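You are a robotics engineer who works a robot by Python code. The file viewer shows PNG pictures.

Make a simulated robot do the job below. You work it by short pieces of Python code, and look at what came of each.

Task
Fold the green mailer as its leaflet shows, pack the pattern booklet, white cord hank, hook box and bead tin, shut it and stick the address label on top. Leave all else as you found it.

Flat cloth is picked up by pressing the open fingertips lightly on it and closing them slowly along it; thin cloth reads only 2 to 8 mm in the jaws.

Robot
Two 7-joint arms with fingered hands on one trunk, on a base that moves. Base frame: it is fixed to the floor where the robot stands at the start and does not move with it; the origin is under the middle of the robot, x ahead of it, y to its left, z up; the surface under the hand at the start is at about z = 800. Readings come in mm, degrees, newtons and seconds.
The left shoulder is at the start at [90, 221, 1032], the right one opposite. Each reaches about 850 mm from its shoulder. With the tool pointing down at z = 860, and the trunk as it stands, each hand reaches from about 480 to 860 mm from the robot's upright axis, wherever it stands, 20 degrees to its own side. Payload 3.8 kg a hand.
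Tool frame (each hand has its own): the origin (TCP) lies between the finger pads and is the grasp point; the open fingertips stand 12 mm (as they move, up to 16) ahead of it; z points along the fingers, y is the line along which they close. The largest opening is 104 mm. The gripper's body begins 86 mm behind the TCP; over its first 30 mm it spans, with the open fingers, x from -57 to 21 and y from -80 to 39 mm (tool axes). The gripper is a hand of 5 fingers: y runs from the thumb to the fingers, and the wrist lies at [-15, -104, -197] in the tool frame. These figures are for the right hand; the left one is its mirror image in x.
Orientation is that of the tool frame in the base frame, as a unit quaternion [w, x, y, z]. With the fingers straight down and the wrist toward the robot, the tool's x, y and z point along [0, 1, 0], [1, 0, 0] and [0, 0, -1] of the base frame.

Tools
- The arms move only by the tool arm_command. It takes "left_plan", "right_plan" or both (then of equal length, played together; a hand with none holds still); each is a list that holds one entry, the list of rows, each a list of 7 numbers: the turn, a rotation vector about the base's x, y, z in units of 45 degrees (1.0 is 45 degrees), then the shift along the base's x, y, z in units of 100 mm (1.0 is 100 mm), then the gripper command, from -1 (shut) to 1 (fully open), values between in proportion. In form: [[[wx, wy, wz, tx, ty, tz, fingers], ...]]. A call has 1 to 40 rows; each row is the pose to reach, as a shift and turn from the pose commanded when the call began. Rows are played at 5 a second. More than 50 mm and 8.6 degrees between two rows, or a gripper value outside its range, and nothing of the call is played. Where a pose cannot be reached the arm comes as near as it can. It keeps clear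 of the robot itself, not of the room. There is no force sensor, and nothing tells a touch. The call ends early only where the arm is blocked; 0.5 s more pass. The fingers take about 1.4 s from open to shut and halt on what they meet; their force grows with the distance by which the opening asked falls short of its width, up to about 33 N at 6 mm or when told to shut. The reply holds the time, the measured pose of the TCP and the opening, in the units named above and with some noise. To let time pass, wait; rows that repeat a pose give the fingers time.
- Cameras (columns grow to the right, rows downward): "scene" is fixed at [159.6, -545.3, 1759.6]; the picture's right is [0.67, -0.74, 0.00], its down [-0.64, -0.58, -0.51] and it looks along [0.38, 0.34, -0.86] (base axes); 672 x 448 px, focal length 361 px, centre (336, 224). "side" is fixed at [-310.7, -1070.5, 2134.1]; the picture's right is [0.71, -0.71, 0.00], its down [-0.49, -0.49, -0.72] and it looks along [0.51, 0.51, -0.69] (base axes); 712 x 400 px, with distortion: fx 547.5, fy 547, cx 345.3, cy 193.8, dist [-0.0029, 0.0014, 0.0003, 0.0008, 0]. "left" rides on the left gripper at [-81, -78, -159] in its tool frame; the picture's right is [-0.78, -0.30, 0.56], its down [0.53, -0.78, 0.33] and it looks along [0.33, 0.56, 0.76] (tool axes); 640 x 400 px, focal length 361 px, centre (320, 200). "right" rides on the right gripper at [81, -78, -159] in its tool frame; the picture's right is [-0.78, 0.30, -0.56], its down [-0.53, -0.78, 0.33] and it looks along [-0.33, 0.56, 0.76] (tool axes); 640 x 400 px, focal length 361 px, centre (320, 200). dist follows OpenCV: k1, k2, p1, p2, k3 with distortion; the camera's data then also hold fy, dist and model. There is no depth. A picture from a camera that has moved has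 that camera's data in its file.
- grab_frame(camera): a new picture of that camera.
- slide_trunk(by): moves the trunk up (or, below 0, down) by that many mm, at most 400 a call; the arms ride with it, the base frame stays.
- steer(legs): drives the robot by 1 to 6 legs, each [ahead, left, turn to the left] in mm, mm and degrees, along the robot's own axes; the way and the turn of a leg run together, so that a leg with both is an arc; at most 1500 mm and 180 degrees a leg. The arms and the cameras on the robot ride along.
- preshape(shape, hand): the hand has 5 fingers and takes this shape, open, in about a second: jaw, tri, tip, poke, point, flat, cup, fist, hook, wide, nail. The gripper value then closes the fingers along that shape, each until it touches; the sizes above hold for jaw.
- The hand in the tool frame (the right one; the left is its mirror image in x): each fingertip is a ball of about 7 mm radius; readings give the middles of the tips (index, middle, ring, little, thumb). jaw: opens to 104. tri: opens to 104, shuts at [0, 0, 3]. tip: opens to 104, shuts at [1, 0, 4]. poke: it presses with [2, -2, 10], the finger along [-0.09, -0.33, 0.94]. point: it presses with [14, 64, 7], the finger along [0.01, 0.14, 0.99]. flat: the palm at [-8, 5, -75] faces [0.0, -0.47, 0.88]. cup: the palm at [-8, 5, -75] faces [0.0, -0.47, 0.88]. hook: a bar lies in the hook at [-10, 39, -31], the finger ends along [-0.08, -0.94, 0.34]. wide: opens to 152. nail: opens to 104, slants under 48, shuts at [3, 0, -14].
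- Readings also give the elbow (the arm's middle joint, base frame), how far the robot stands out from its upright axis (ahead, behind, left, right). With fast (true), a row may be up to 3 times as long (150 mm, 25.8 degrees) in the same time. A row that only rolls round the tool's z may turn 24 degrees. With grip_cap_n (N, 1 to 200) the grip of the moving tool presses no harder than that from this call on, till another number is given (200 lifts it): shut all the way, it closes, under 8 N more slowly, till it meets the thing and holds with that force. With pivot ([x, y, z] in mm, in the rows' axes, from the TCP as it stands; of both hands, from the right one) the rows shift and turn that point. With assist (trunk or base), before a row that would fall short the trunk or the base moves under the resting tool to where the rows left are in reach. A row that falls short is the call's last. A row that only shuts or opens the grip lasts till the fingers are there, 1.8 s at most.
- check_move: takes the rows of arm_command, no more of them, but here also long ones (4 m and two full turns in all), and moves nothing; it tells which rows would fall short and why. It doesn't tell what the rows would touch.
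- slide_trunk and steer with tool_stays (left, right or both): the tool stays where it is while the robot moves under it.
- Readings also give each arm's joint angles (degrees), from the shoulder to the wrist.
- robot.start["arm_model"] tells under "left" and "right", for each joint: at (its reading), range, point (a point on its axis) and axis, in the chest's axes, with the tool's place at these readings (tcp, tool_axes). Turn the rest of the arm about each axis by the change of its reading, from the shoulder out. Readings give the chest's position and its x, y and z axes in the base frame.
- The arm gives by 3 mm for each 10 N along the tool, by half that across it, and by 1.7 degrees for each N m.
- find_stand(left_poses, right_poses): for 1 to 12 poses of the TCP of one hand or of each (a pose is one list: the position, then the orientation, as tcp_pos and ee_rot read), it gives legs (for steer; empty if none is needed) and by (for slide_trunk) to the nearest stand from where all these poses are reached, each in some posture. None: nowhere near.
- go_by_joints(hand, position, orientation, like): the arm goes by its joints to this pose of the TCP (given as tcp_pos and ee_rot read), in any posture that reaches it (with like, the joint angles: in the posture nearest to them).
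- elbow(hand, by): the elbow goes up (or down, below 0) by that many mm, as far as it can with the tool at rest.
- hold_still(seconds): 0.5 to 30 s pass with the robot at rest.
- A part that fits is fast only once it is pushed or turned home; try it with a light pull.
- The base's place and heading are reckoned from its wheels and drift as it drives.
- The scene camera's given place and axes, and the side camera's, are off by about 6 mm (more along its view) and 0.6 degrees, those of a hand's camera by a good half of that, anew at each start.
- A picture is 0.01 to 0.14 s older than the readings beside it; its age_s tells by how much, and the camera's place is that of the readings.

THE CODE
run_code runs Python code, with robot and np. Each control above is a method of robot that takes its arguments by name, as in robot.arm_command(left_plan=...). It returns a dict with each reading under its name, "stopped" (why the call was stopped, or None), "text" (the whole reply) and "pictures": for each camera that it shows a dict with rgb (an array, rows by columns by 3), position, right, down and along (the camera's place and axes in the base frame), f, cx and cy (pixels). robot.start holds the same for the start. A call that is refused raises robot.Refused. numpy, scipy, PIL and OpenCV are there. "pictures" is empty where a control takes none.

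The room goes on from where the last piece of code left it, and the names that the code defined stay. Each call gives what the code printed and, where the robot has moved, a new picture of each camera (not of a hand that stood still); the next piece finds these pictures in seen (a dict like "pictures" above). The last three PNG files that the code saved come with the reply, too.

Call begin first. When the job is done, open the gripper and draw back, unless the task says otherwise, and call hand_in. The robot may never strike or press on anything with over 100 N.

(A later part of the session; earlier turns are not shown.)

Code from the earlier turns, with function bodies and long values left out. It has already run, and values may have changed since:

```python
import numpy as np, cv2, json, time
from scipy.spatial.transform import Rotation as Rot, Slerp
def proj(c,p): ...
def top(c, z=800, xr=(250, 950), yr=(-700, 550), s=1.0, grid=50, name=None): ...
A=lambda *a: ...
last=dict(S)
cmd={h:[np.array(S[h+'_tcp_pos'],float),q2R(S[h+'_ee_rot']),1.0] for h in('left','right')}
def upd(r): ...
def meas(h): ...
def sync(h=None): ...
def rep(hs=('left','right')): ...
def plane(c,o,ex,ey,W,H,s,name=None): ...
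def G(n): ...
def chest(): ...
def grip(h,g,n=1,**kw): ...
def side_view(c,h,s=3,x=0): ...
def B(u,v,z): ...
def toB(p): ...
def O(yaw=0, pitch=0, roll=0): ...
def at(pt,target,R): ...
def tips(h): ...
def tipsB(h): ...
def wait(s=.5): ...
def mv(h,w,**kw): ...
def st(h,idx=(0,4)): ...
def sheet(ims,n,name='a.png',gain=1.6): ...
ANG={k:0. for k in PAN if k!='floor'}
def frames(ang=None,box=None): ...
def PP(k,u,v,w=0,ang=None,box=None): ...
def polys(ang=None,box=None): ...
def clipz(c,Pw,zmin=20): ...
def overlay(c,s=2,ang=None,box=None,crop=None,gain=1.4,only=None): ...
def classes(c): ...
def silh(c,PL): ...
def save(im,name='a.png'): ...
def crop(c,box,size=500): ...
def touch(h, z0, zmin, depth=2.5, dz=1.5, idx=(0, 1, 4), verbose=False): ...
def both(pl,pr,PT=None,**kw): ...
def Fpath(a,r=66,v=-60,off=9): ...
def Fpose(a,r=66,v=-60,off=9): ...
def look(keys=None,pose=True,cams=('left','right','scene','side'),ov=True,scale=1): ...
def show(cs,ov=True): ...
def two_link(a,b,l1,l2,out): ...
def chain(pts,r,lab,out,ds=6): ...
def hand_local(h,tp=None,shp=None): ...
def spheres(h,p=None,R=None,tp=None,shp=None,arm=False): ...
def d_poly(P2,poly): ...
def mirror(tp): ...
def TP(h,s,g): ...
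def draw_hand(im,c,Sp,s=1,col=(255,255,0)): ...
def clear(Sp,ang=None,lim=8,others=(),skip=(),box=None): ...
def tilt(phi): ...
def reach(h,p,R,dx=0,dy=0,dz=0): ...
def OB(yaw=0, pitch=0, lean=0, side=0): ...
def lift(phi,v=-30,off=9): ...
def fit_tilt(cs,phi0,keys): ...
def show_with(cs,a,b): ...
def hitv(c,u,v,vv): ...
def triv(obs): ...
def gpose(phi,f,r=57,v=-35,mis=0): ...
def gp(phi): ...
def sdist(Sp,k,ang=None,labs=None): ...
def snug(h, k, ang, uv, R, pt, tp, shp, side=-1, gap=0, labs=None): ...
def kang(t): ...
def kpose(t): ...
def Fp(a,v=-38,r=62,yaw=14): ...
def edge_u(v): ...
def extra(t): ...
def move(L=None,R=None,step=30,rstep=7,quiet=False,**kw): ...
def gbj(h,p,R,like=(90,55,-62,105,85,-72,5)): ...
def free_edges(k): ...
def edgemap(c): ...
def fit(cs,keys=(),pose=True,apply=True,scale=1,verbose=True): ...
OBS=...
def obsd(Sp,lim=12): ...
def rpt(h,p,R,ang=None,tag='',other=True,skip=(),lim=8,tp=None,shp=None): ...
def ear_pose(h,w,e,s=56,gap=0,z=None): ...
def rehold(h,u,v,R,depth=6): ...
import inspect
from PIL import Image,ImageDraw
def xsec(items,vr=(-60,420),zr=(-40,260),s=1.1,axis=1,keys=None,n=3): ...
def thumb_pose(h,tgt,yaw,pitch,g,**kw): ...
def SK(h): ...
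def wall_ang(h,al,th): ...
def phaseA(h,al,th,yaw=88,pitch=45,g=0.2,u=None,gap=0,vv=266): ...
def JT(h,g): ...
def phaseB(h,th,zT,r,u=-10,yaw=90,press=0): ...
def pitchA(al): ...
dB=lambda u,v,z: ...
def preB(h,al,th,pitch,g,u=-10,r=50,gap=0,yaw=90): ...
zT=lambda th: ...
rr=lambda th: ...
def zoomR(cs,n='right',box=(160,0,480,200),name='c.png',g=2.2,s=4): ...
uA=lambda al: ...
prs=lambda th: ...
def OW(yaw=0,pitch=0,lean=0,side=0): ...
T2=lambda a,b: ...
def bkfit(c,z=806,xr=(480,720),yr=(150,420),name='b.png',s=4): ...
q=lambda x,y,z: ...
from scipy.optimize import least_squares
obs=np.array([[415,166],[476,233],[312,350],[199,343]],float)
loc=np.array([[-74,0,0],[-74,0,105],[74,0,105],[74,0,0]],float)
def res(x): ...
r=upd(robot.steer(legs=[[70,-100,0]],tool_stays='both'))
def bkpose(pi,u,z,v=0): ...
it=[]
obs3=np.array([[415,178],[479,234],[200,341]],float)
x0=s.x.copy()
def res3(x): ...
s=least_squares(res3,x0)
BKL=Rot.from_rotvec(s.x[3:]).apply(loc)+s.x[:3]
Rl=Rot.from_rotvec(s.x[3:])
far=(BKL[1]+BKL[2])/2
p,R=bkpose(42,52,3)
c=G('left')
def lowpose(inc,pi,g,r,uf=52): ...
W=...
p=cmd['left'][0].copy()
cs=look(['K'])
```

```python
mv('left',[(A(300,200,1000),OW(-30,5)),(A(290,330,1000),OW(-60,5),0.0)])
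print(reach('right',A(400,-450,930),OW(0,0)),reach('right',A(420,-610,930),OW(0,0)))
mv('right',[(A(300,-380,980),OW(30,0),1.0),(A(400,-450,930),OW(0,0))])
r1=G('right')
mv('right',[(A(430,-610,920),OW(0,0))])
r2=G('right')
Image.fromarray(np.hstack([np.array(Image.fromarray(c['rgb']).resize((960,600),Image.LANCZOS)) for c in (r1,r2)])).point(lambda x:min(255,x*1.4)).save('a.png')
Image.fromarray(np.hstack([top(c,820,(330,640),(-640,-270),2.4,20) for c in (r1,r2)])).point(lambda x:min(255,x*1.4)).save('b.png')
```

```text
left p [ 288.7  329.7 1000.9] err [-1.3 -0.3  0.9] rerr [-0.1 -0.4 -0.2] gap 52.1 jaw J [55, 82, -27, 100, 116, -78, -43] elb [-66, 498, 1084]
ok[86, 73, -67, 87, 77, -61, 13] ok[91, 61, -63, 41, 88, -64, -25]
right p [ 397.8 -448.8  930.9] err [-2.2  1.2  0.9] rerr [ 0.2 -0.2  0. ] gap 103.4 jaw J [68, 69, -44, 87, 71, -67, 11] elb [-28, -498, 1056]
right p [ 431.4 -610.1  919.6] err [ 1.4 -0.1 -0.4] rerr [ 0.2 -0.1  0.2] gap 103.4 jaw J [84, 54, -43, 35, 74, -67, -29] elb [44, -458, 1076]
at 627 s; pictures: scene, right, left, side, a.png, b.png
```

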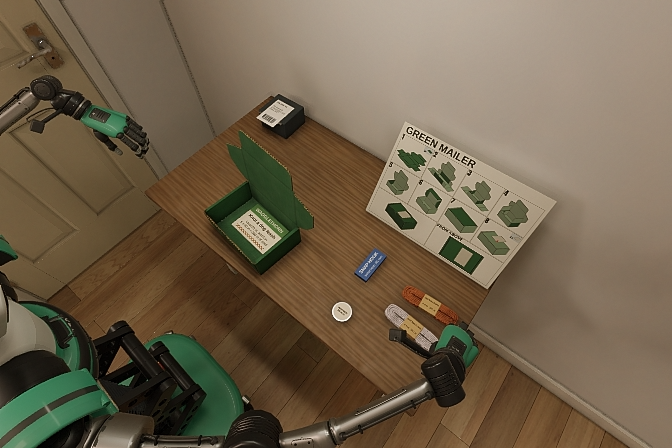

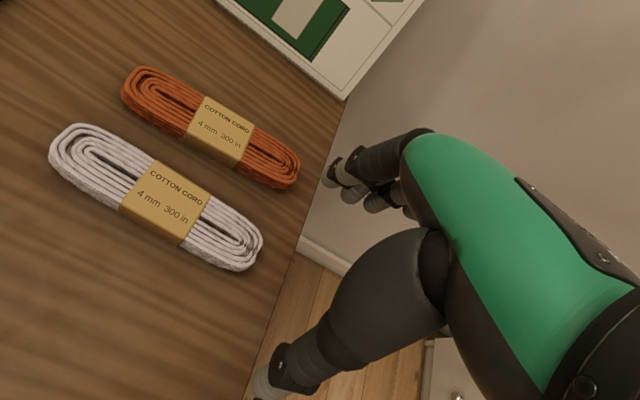

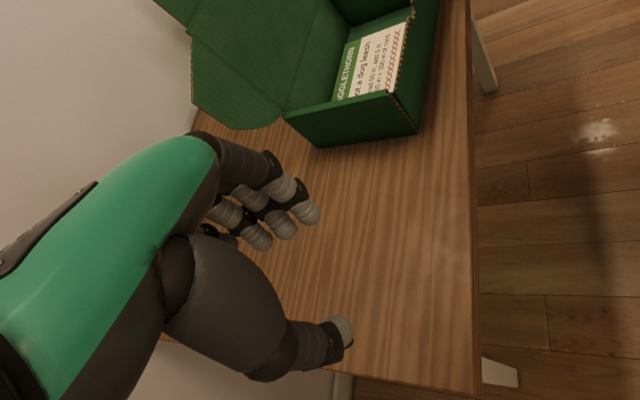

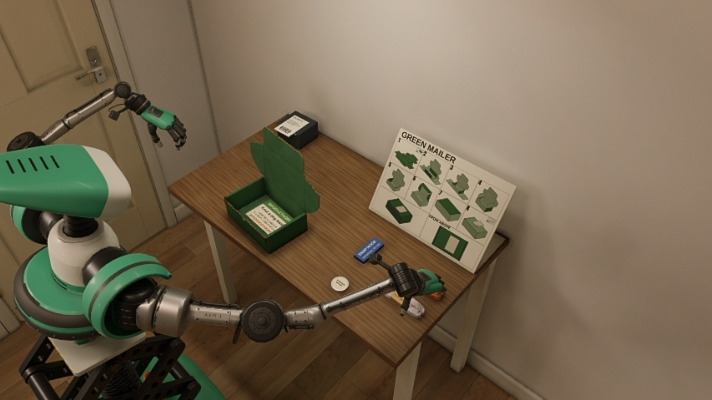

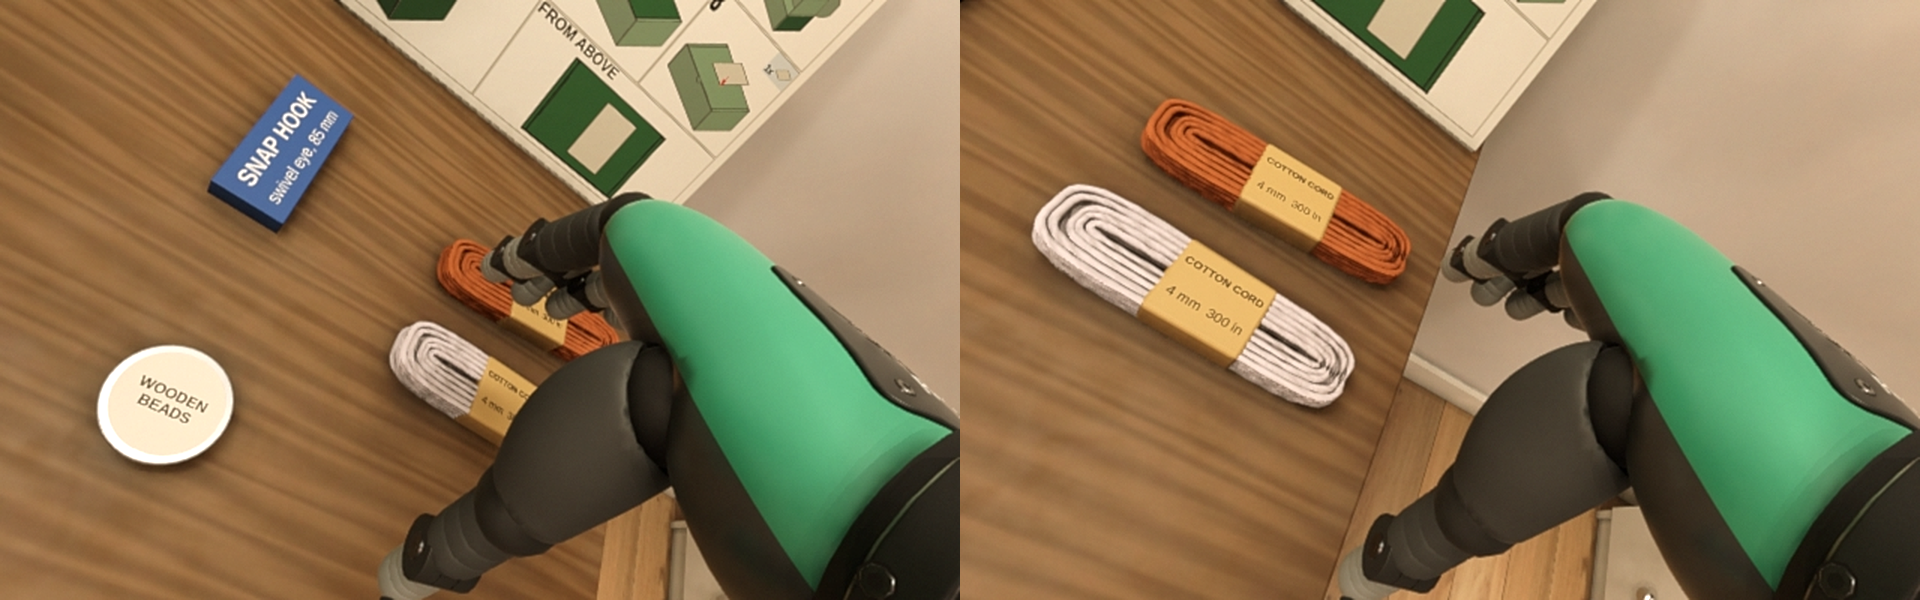

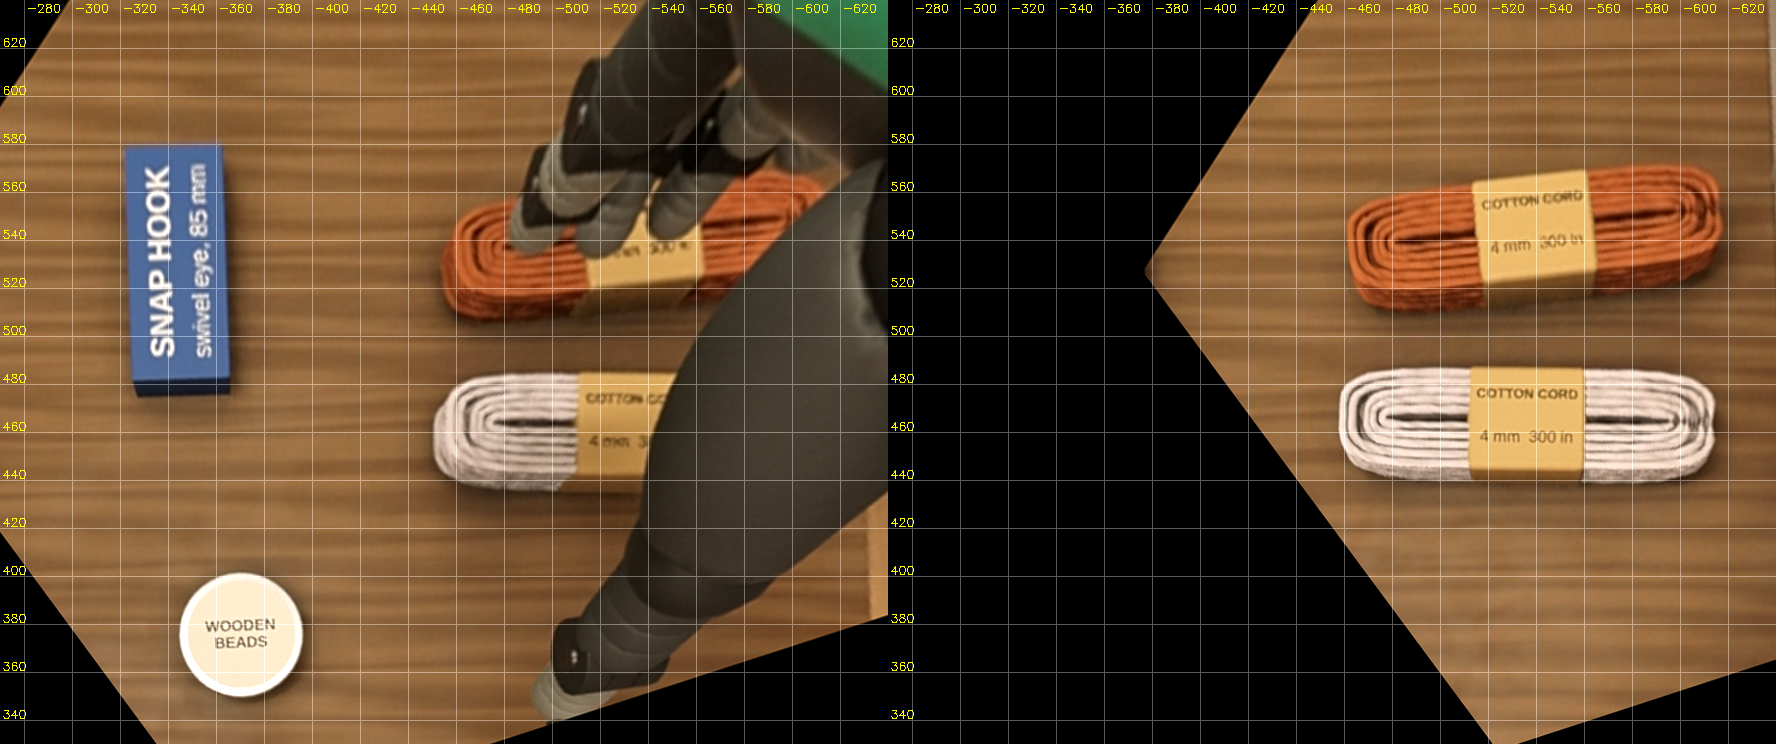

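```python
OBS['orange']=(A(546,-539,800.),7,A(22,80,22)); OBS['white']=(A(465.5,-535.5,800.),0,A(21,78,21)); OBS['hook']=(A(536,-343,800.),1.5,A(50,21,13)); OBS['tin']=(A(376,-370.5,800.),0,A(26,26,20))
R=OW(0,3)
rpt('right',A(464,-531,813),R,tp=JT('right',0.15),shp='jaw')
mv('right',[(A(464,-531,880),R,0.15),(A(464,-531,845),)])
print(tips('right').round(1))
mv('right',[(A(464,-531,813),)],step=12); st('right',(0,1,4))
grip('right',-1,n=3,grip_cap_n=12); st('right',(0,1,4))
mv('right',[(A(464,-531,825),),(A(460,-528,880),)],step=15); st('right',(0,1,4))
```

```text
ok[77, 56, -67, 49, 87, -45, -14] thumb-table:0 index-white:6 middle-orange:10
right p [ 461.8 -529.6  844.5] err [-2.2  1.4 -0.5] rerr [ 0.1 -0.2 -0.1] gap 57.8 jaw J [68, 54, -43, 53, 72, -55, -13] elb [30, -458, 1027]
[[ 497.8 -524.2  842.3]
 [ 498.9 -540.5  842.6]
 [ 499.6 -556.3  846.6]
 [ 497.  -570.9  857.9]
 [ 425.  -529.6  838.9]]
right p [ 462.8 -529.9  814.8] err [-1.2  1.1  1.8] rerr [ 0.1 -0.2 -0.1] gap 58.3 jaw J [67, 54, -46, 51, 74, -51, -14] elb [31, -453, 1017]
r cmd [ 105.8 -509.6   13. ] err [-1.3  1.   1.8] rot [ 0.1 -0.2 -0.1] gap 58.3 | i [6.0, 37.2, 5.1] B[ 141.4 -499.9   11.8] | m [-10.9, 37.0, 3.9] B[ 142.4 -516.8   12.9] | t [-0.1, -37.1, 3.6] B[  67.8 -511.3    9.2]
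r cmd [ 105.8 -509.6   13. ] err [-1.6  0.8  1.7] rot [ 0.  -0.1  0. ] gap 37.6 | i [6.4, 24.0, 3.6] B[ 127.9 -500.6   12.4] | m [-10.9, 24.1, 3.6] B[ 129.3 -517.9   12.4] | t [1.5, -30.4, 3.5] B[  74.1 -509.5    9.6]
right p [ 460.9 -528.5  880.4] err [ 0.9 -0.5  0.4] rerr [ 0.1 -0.3 -0.2] gap 37.5 jaw J [72, 57, -44, 57, 72, -58, -10] elb [26, -467, 1040]
r cmd [ 101.6 -506.9   80. ] err [ 0.9 -0.4  0.4] rot [ 0.1 -0.3 -0.2] gap 37.5 | i [6.4, 24.0, 3.6] B[ 126.2 -499.2   78.2] | m [-10.9, 24.1, 3.6] B[ 127.5 -516.5   78.2] | t [1.5, -30.4, 3.5] B[  72.4 -507.9   75.1]
at 634 s; pictures: scene, right, side
```

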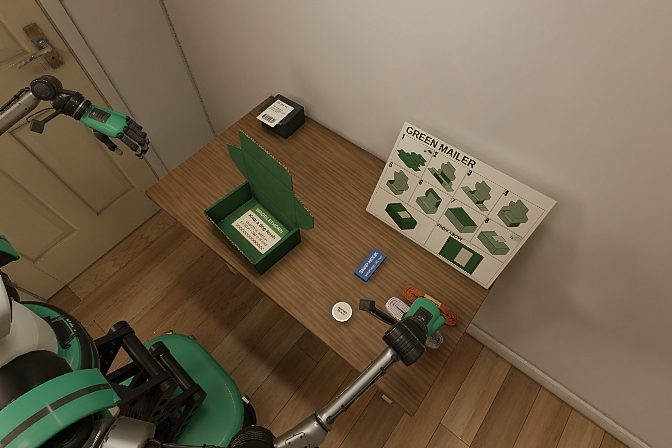

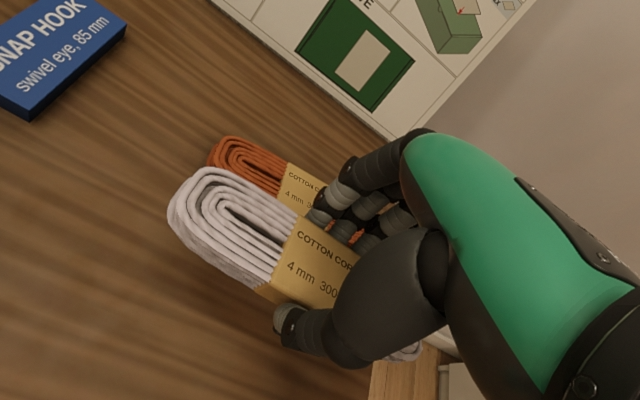

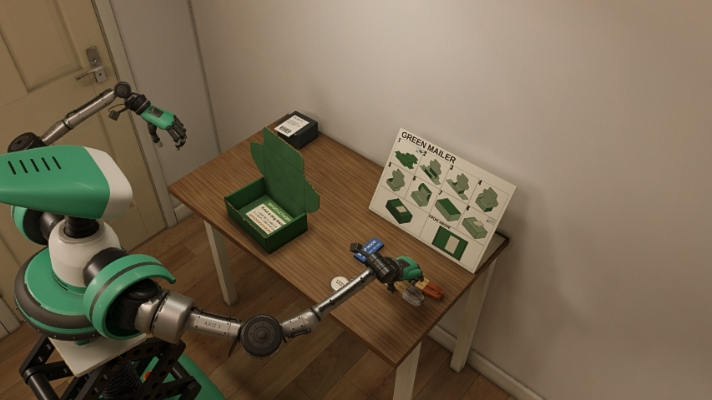

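```python
def safe(h,p,R,g,ang=None,lim=2,skip=('floor',),shp='jaw',tp=None,other=True):
    Sp=spheres(h,p,R,tp or JT(h,g),shp,arm=True); o='left' if h=='right' else 'right'
    s_=clear(Sp,ang,lim=lim,skip=skip,others=[spheres(o)] if other else [])
    if s_: print('CLEAR?',toB(p).round(),s_)
    return not s_
R=OB(0,4); p=B(27,5,21.5)
rpt('right',p,R,tp=JT('right',0.0),shp='jaw',lim=15)
assert safe('right',p,R,0.0) and safe('right',p+[0,0,60],R,0.0)
mv('right',[(A(420,-450,960),),(A(370,-250,975),OW(0,4)),(B(-10,0,170),R),(B(24,5,110),)],step=30)
mv('right',[(B(27,5,40),),(p,)],step=12); st('right',(0,1,4))
mv('right',[(None,None,0.0)]*2,grip_cap_n=200)
mv('right',[(B(27,5,50),),(B(0,0,140),)],step=15)
cs=look(['K'])
```

```text
ok[84, 19, -85, 86, 35, -75, 75] index-floor+:11 middle-floor+:11 ring-floor+:14 thumb-floor+:6 index-K+:2 middle-K-:-8 ring-K+:-6 little-K+:8 index-lid+:8 middle-lid+:2 ring-lid+:2 little-lid+:9 thumb-table:8 
CLEAR? [27.  5. 22.] index-K+:2 middle-K-:-8 ring-K+:-6 middle-lid+:2
Traceback (most recent call last):
  File "code122", line 9, in <module>
    assert safe('right',p,R,0.0) and safe('right',p+[0,0,60],R,0.0)
           ^^^^^^^^^^^^^^^^^^^^^^^^^^^^^^^^^^^^^^^^^^^^^^^^^^^^^^^^
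AssertionError
at 634 s; pictures: none, as the robot has not moved
```

```python
R=OB(0,5); p=B(13,5,21.5)
rpt('right',p,R,tp=JT('right',0.0),shp='jaw',lim=15)
assert safe('right',p,R,0.0) and safe('right',p+[0,0,60],R,0.0)
mv('right',[(A(420,-450,960),),(A(370,-250,975),OW(0,4)),(B(-10,0,170),R),(B(10,5,110),)],step=30)
mv('right',[(B(13,5,40),),(p,)],step=12); st('right',(0,1,4))
mv('right',[(None,None,0.0)]*2,grip_cap_n=200)
mv('right',[(B(13,5,50),),(B(-5,-20,130),)],step=15)
cs=look(['K'])
```

```text
ok[84, 21, -85, 90, 33, -77, 77] index-floor+:11 middle-floor+:11 ring-floor+:15 thumb-floor+:6 middle-K+:6 ring-K+:9 middle-lid+:13 ring-lid+:14 thumb-table:8 
right p [404.9 -11.7 910.8] err [-1.3 -0.9  0.8] rerr [-0.2 -0.2  0.3] gap 37.1 jaw J [81, 19, -68, 93, 32, -90, 66] elb [136, -302, 1017]
right p [407.2 -13.1 823.9] err [-2.  -2.1  2.4] rerr [-0.1 -0.3  0.3] gap 37.1 jaw J [74, 19, -73, 90, 26, -81, 70] elb [123, -304, 984]
r cmd [13.   5.  21.5] err [-1.8 -2.2  2.4] rot [-0.1 -0.3  0.3] gap 37.1 | i [6.4, 24.0, 3.6] B[35.4  9.3 22.5] | m [-10.9, 24.1, 3.6] B[35.6 -8.  22.5] | t [1.5, -30.5, 2.4] B[-19.    4.1  18.7]
right p [409.  -11.5 823.1] err [-0.2 -0.5  1.6] rerr [ 0.  -0.2 -0. ] gap 52.4 jaw J [74, 19, -73, 90, 26, -81, 70] elb [124, -304, 985]
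right p [387.9 -35.7 931.6] err [-1.5 -1.1  1.6] rerr [ 0.1 -0.1 -0. ] gap 52.4 jaw J [81, 23, -66, 100, 34, -93, 66] elb [130, -326, 1018]
fit o [399.  -12.1 800. ] a -3.98 {'K': 88.9}
at 644 s; pictures: scene, right, side, a.png
```

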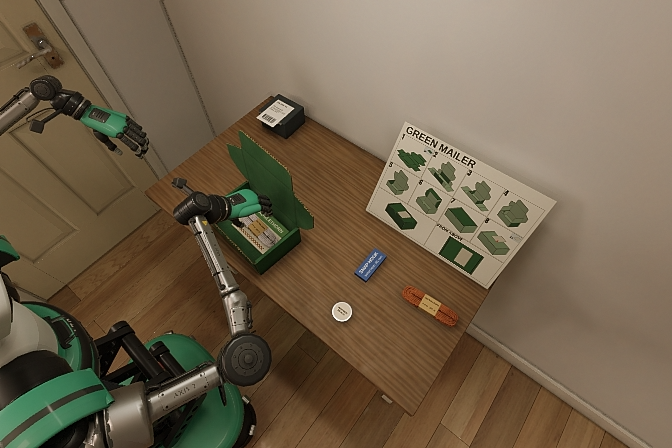

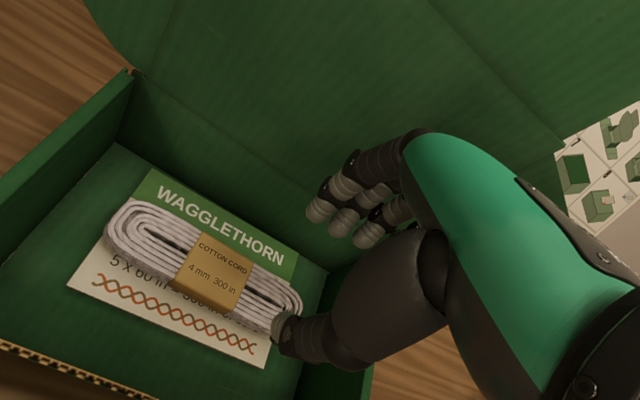

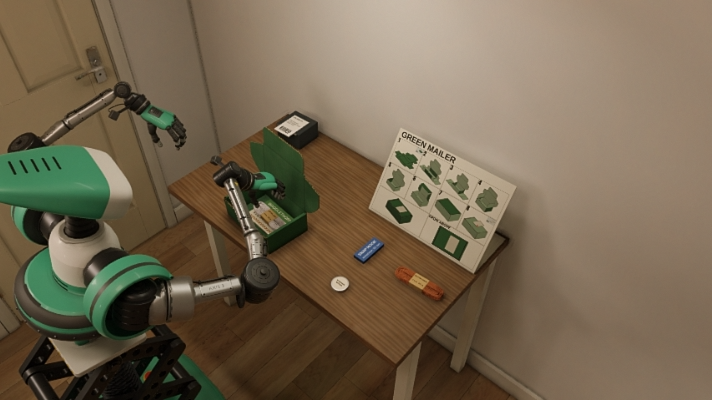

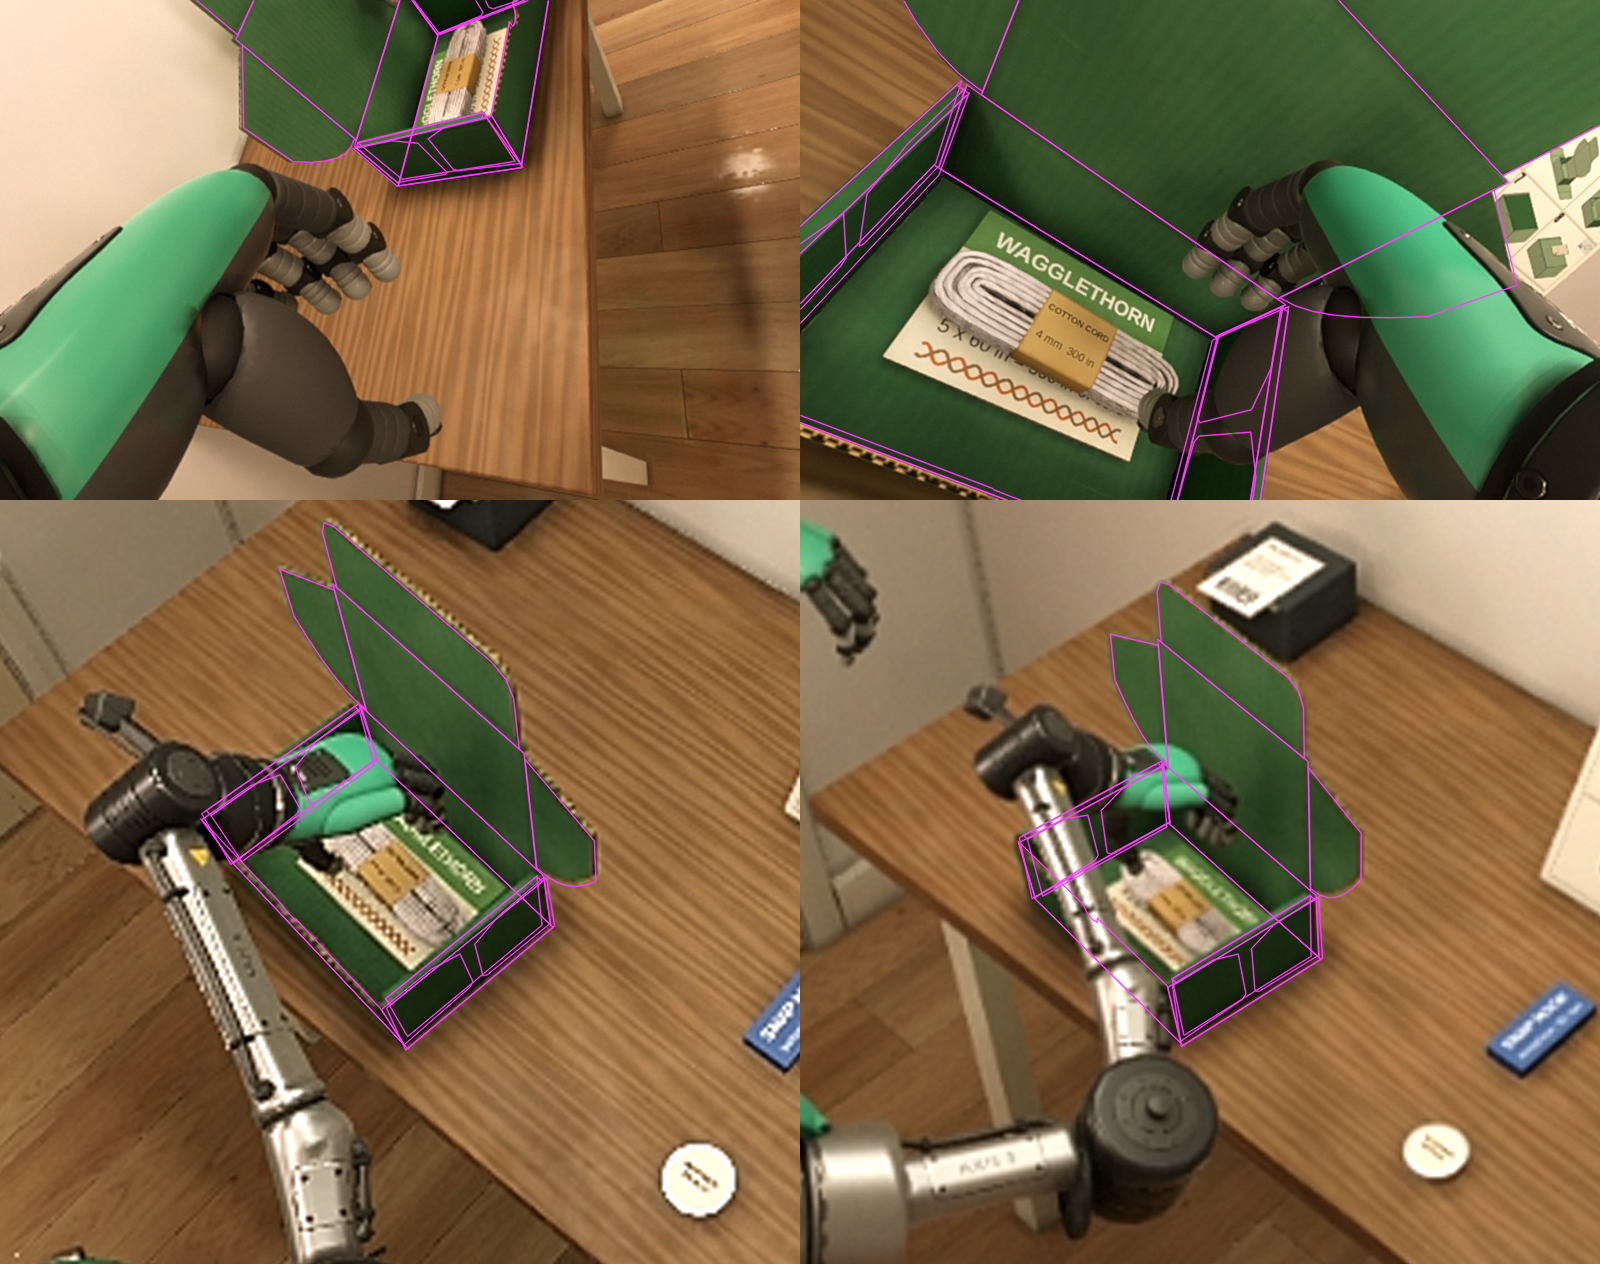

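```python
def btop(c,z,s=4,name=None,ur=(-90,90),vr=(-125,125),gain=1.6):
    im=plane(c,B(ur[1],vr[1],z),dB(0,-1,0),dB(-1,0,0),vr[1]-vr[0],ur[1]-ur[0],s)
    im=np.ascontiguousarray(np.clip(im*gain,0,255).astype(np.uint8)); ov=im.copy()
    for u in range(-200,201,20):
        r=int((ur[1]-u)*s); cv2.line(ov,(0,r),(im.shape[1],r),(255,255,255),1)
        for t in (im,ov): cv2.putText(t,str(u),(2,r-2),0,.4,(255,255,0),1)
        q=int((vr[1]-u)*s); cv2.line(ov,(q,0),(q,im.shape[0]),(255,255,255),1)
        for t in (im,ov): cv2.putText(t,str(u),(q+2,12),0,.4,(255,255,0),1)
    im=cv2.addWeighted(im,.75,ov,.25,0)
    if name: Image.fromarray(im).save(name)
    return im
Image.fromarray(np.hstack([btop(cs['right'],6.5,3.4),btop(cs['right'],27,3.4)])).save('b.png')
for u,pi in((-25,5),(15,10),(15,15)): rpt('right',B(u,3,21),OB(0,pi),tp=JT('right',-0.85),shp='jaw',lim=15)
```

```text
ok[84, 23, -86, 97, 32, -81, 81] index-floor+:9 middle-floor+:9 ring-floor+:12 thumb-floor+:7 thumb-F+:12 thumb-table:9 
 ok[82, 21, -85, 91, 26, -77, 79] index-floor+:10 middle-floor+:10 ring-floor+:13 thumb-floor+:6 thumb-table:8 
 ok[79, 21, -84, 94, 18, -77, 81] index-floor+:11 middle-floor+:11 ring-floor+:14 thumb-floor+:6 thumb-table:7
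at 644 s; pictures: b.png
```

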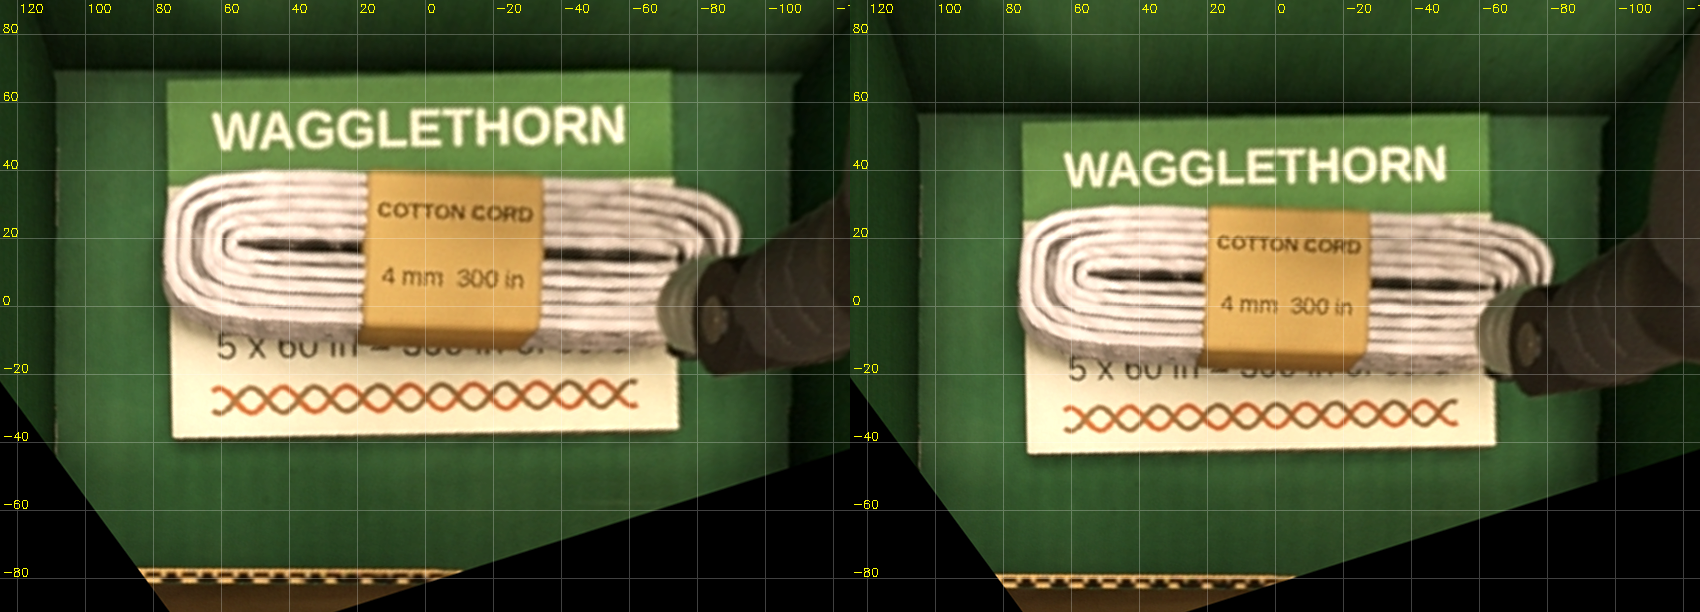

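```python
R=OB(0,6); g=-0.85
for q in (B(-38,7,90),B(-38,7,22),B(7,7,22)): safe('right',q,R,g)
R0=OB(0,0); print(safe('right',B(-36,7,22),R0,g))
mv('right',[(B(-30,0,125),R0,g)]*2+[(B(-36,7,90),),(B(-36,7,22),)],step=20)
mv('right',[(B(7,7,22),R)],step=8)
mv('right',[(B(-2,7,24),),(B(-10,0,70),),(B(-10,-25,135),OB(0,3),0.2)],step=20)
cs=look(['K'])
Image.fromarray(np.hstack([btop(cs['right'],6.5,3.4),btop(cs['right'],27,3.4)])).save('b.png')
```

```text
CLEAR? [-38.   7.  22.] thumb-F+:1
True
right p [ 3.643e+02 -8.000e-01  8.295e+02] err [0.7 1.9 7.5] rerr [-0.1 -1.2 -0.1] gap 8.7 jaw J [73, 19, -72, 97, 28, -88, 71] elb [120, -305, 981]
right p [405.9  -4.3 827.4] err [-0.6  1.4  5.4] rerr [ 0.  -1.   0.2] gap 8.6 jaw J [74, 19, -74, 91, 24, -82, 71] elb [124, -299, 984]
right p [388.2 -36.  935.9] err [0.9 0.4 0.9] rerr [ 0.1 -0.2  0.1] gap 54.0 jaw J [82, 23, -64, 99, 36, -94, 64] elb [130, -323, 1023]
fit o [423.9 -13.  800. ] a -4.14 {'K': 88.2}
at 650 s; pictures: scene, right, side, a.png, b.png
```

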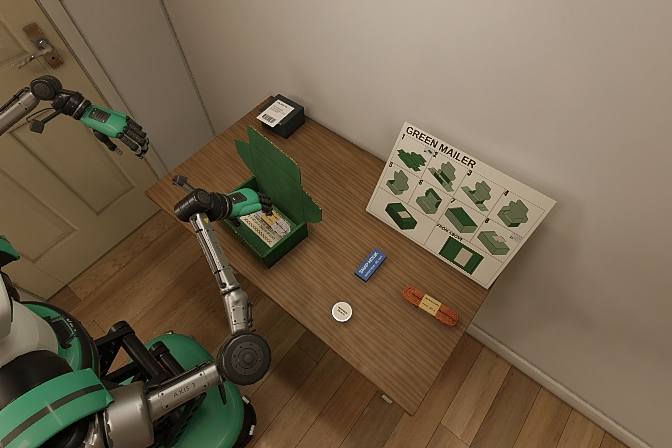

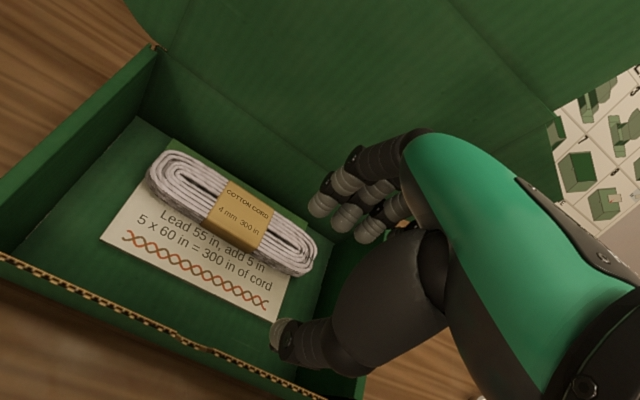

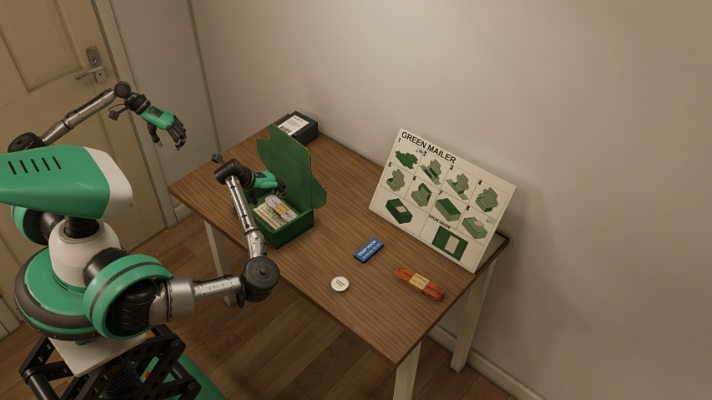

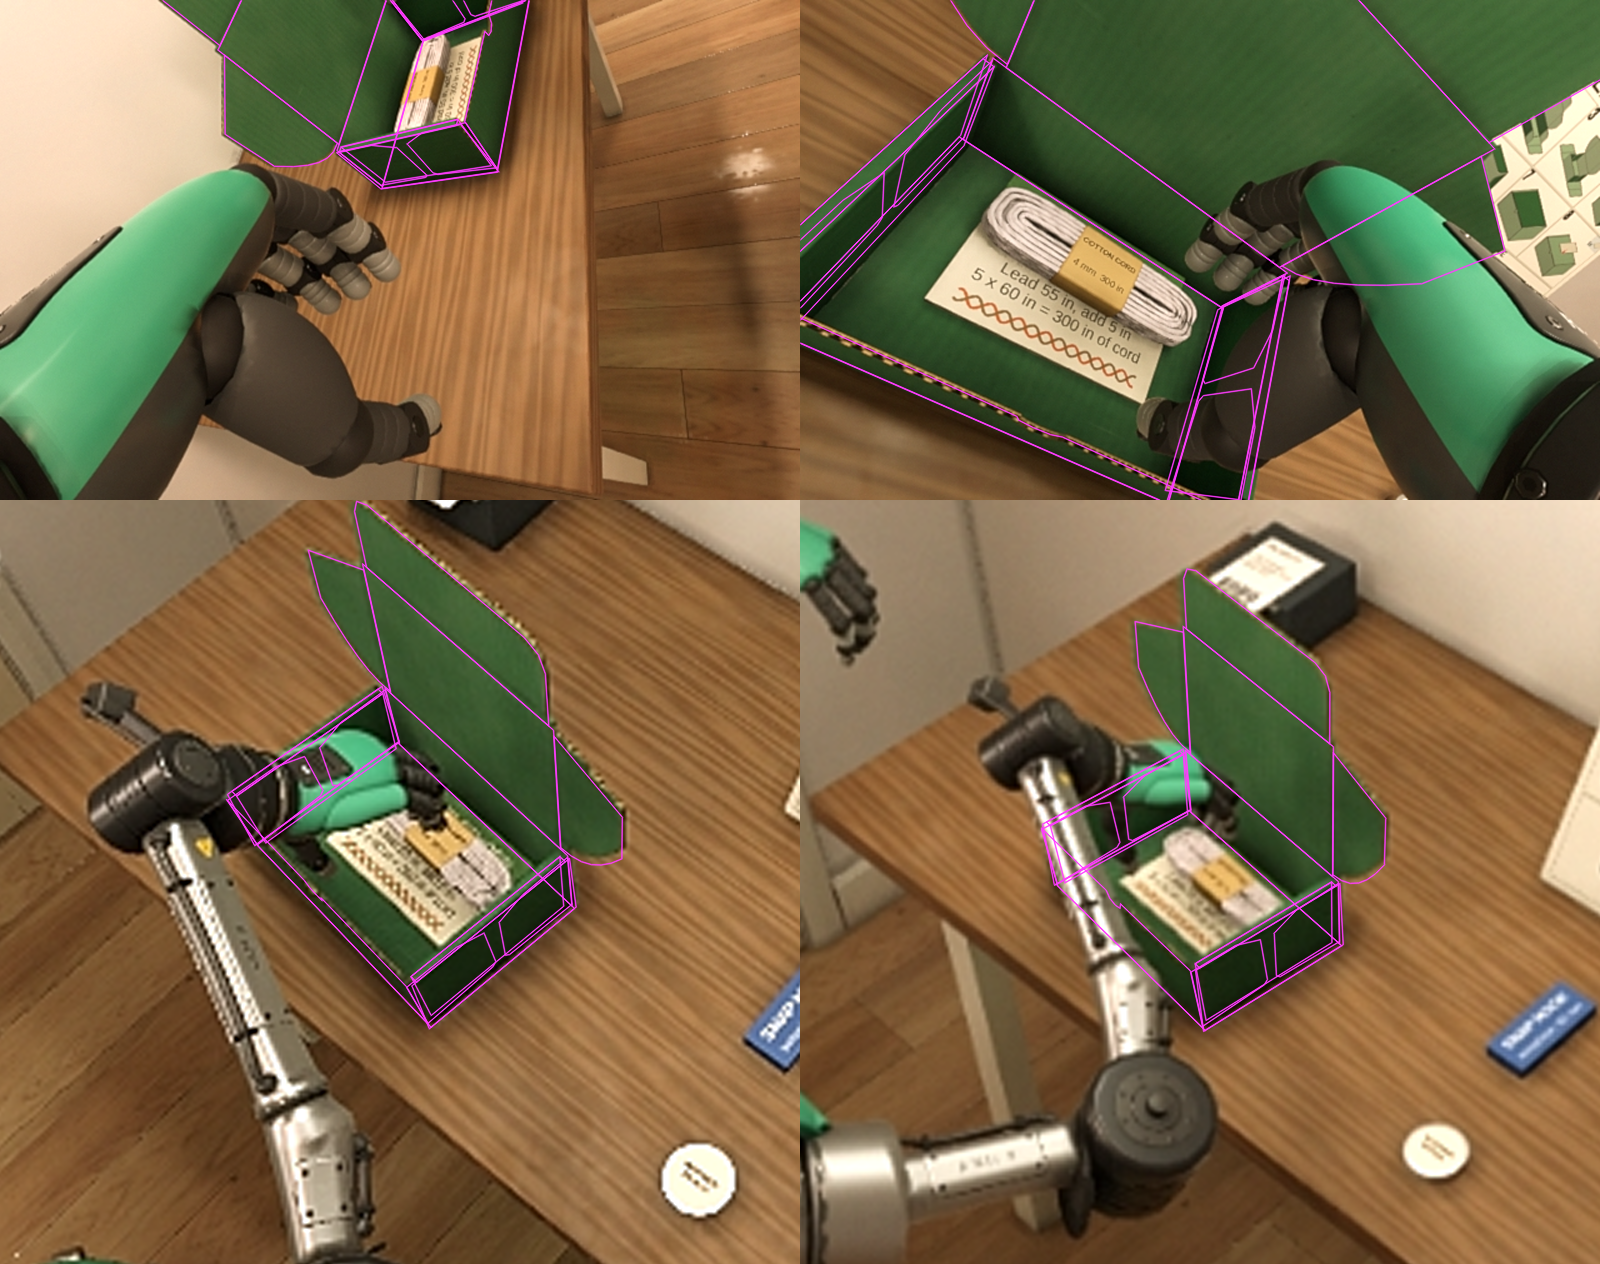

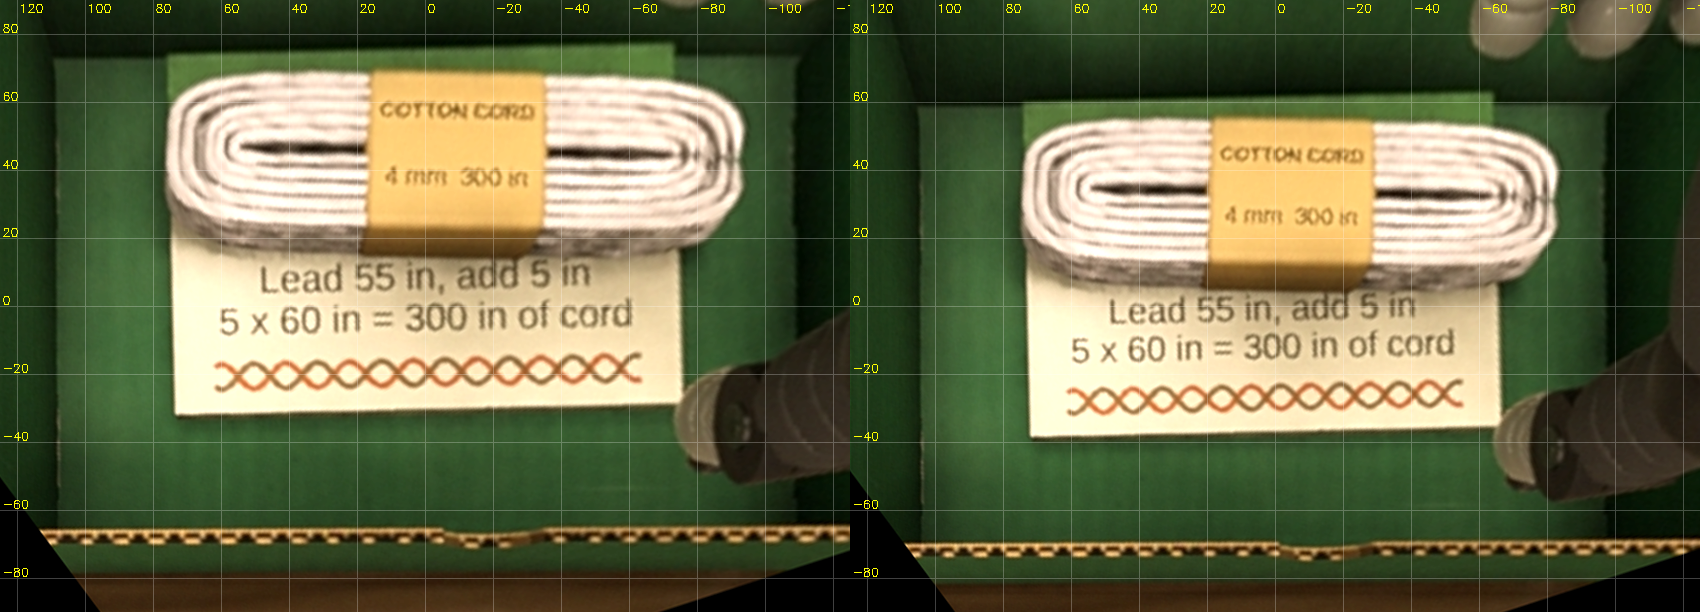

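```python
src=inspect.getsource(hand_local).replace("chain([c,(c+mc)/2],16,4,out); chain([(c+mc)/2,mc],12,4,out)","chain([c,(c+mc)/2],21,4,out); chain([(c+mc)/2,mc],18,4,out)")
exec(src)
R=OB(0,2); g=-0.85
ok=[safe('right',q,R,g,lim=6) for q in (B(-8,7,90),B(-8,7,22),B(14,7,22))]; print(ok)
rpt('right',B(-36-25,7,22),OB(0,0),tp=JT('right',g),shp='jaw')
assert all(ok)
mv('right',[(B(-8,0,125),R,g)]*2+[(B(-8,7,90),),(B(-8,7,21),)],step=20)
mv('right',[(B(14,7,21),R)],step=6)
mv('right',[(B(6,7,23),),(B(0,0,70),),(B(-10,-25,135),OB(0,3),0.2)],step=20)
cs=look(['K','F'])
Image.fromarray(np.hstack([btop(cs['right'],6.5,3.4),btop(cs['right'],27,3.4)])).save('b.png')
```

```text
[True, True, True]
 ok[86, 22, -87, 96, 39, -81, 80] thumb-F-:-18 
right p [414.6  -4.9 829.3] err [-1.9  0.6  8.3] rerr [-0.  -0.8 -0.2] gap 7.2 jaw J [76, 16, -72, 86, 28, -82, 68] elb [128, -291, 990]
right p [435.7  -4.2 830.5] err [-2.7  2.8  9.5] rerr [-0.1 -1.1 -0.2] gap 7.8 jaw J [77, 14, -72, 80, 29, -79, 65] elb [131, -280, 996]
right p [410.8 -38.1 934.1] err [-1.3 -0.9 -0.9] rerr [-0.1 -0.2 -0.2] gap 54.0 jaw J [82, 21, -64, 93, 36, -91, 62] elb [135, -314, 1028]
fit o [452.7 -15.3 800. ] a -3.96 {'K': 88.1, 'F': 86.1}
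at 656 s; pictures: scene, right, side, a.png, b.png
```

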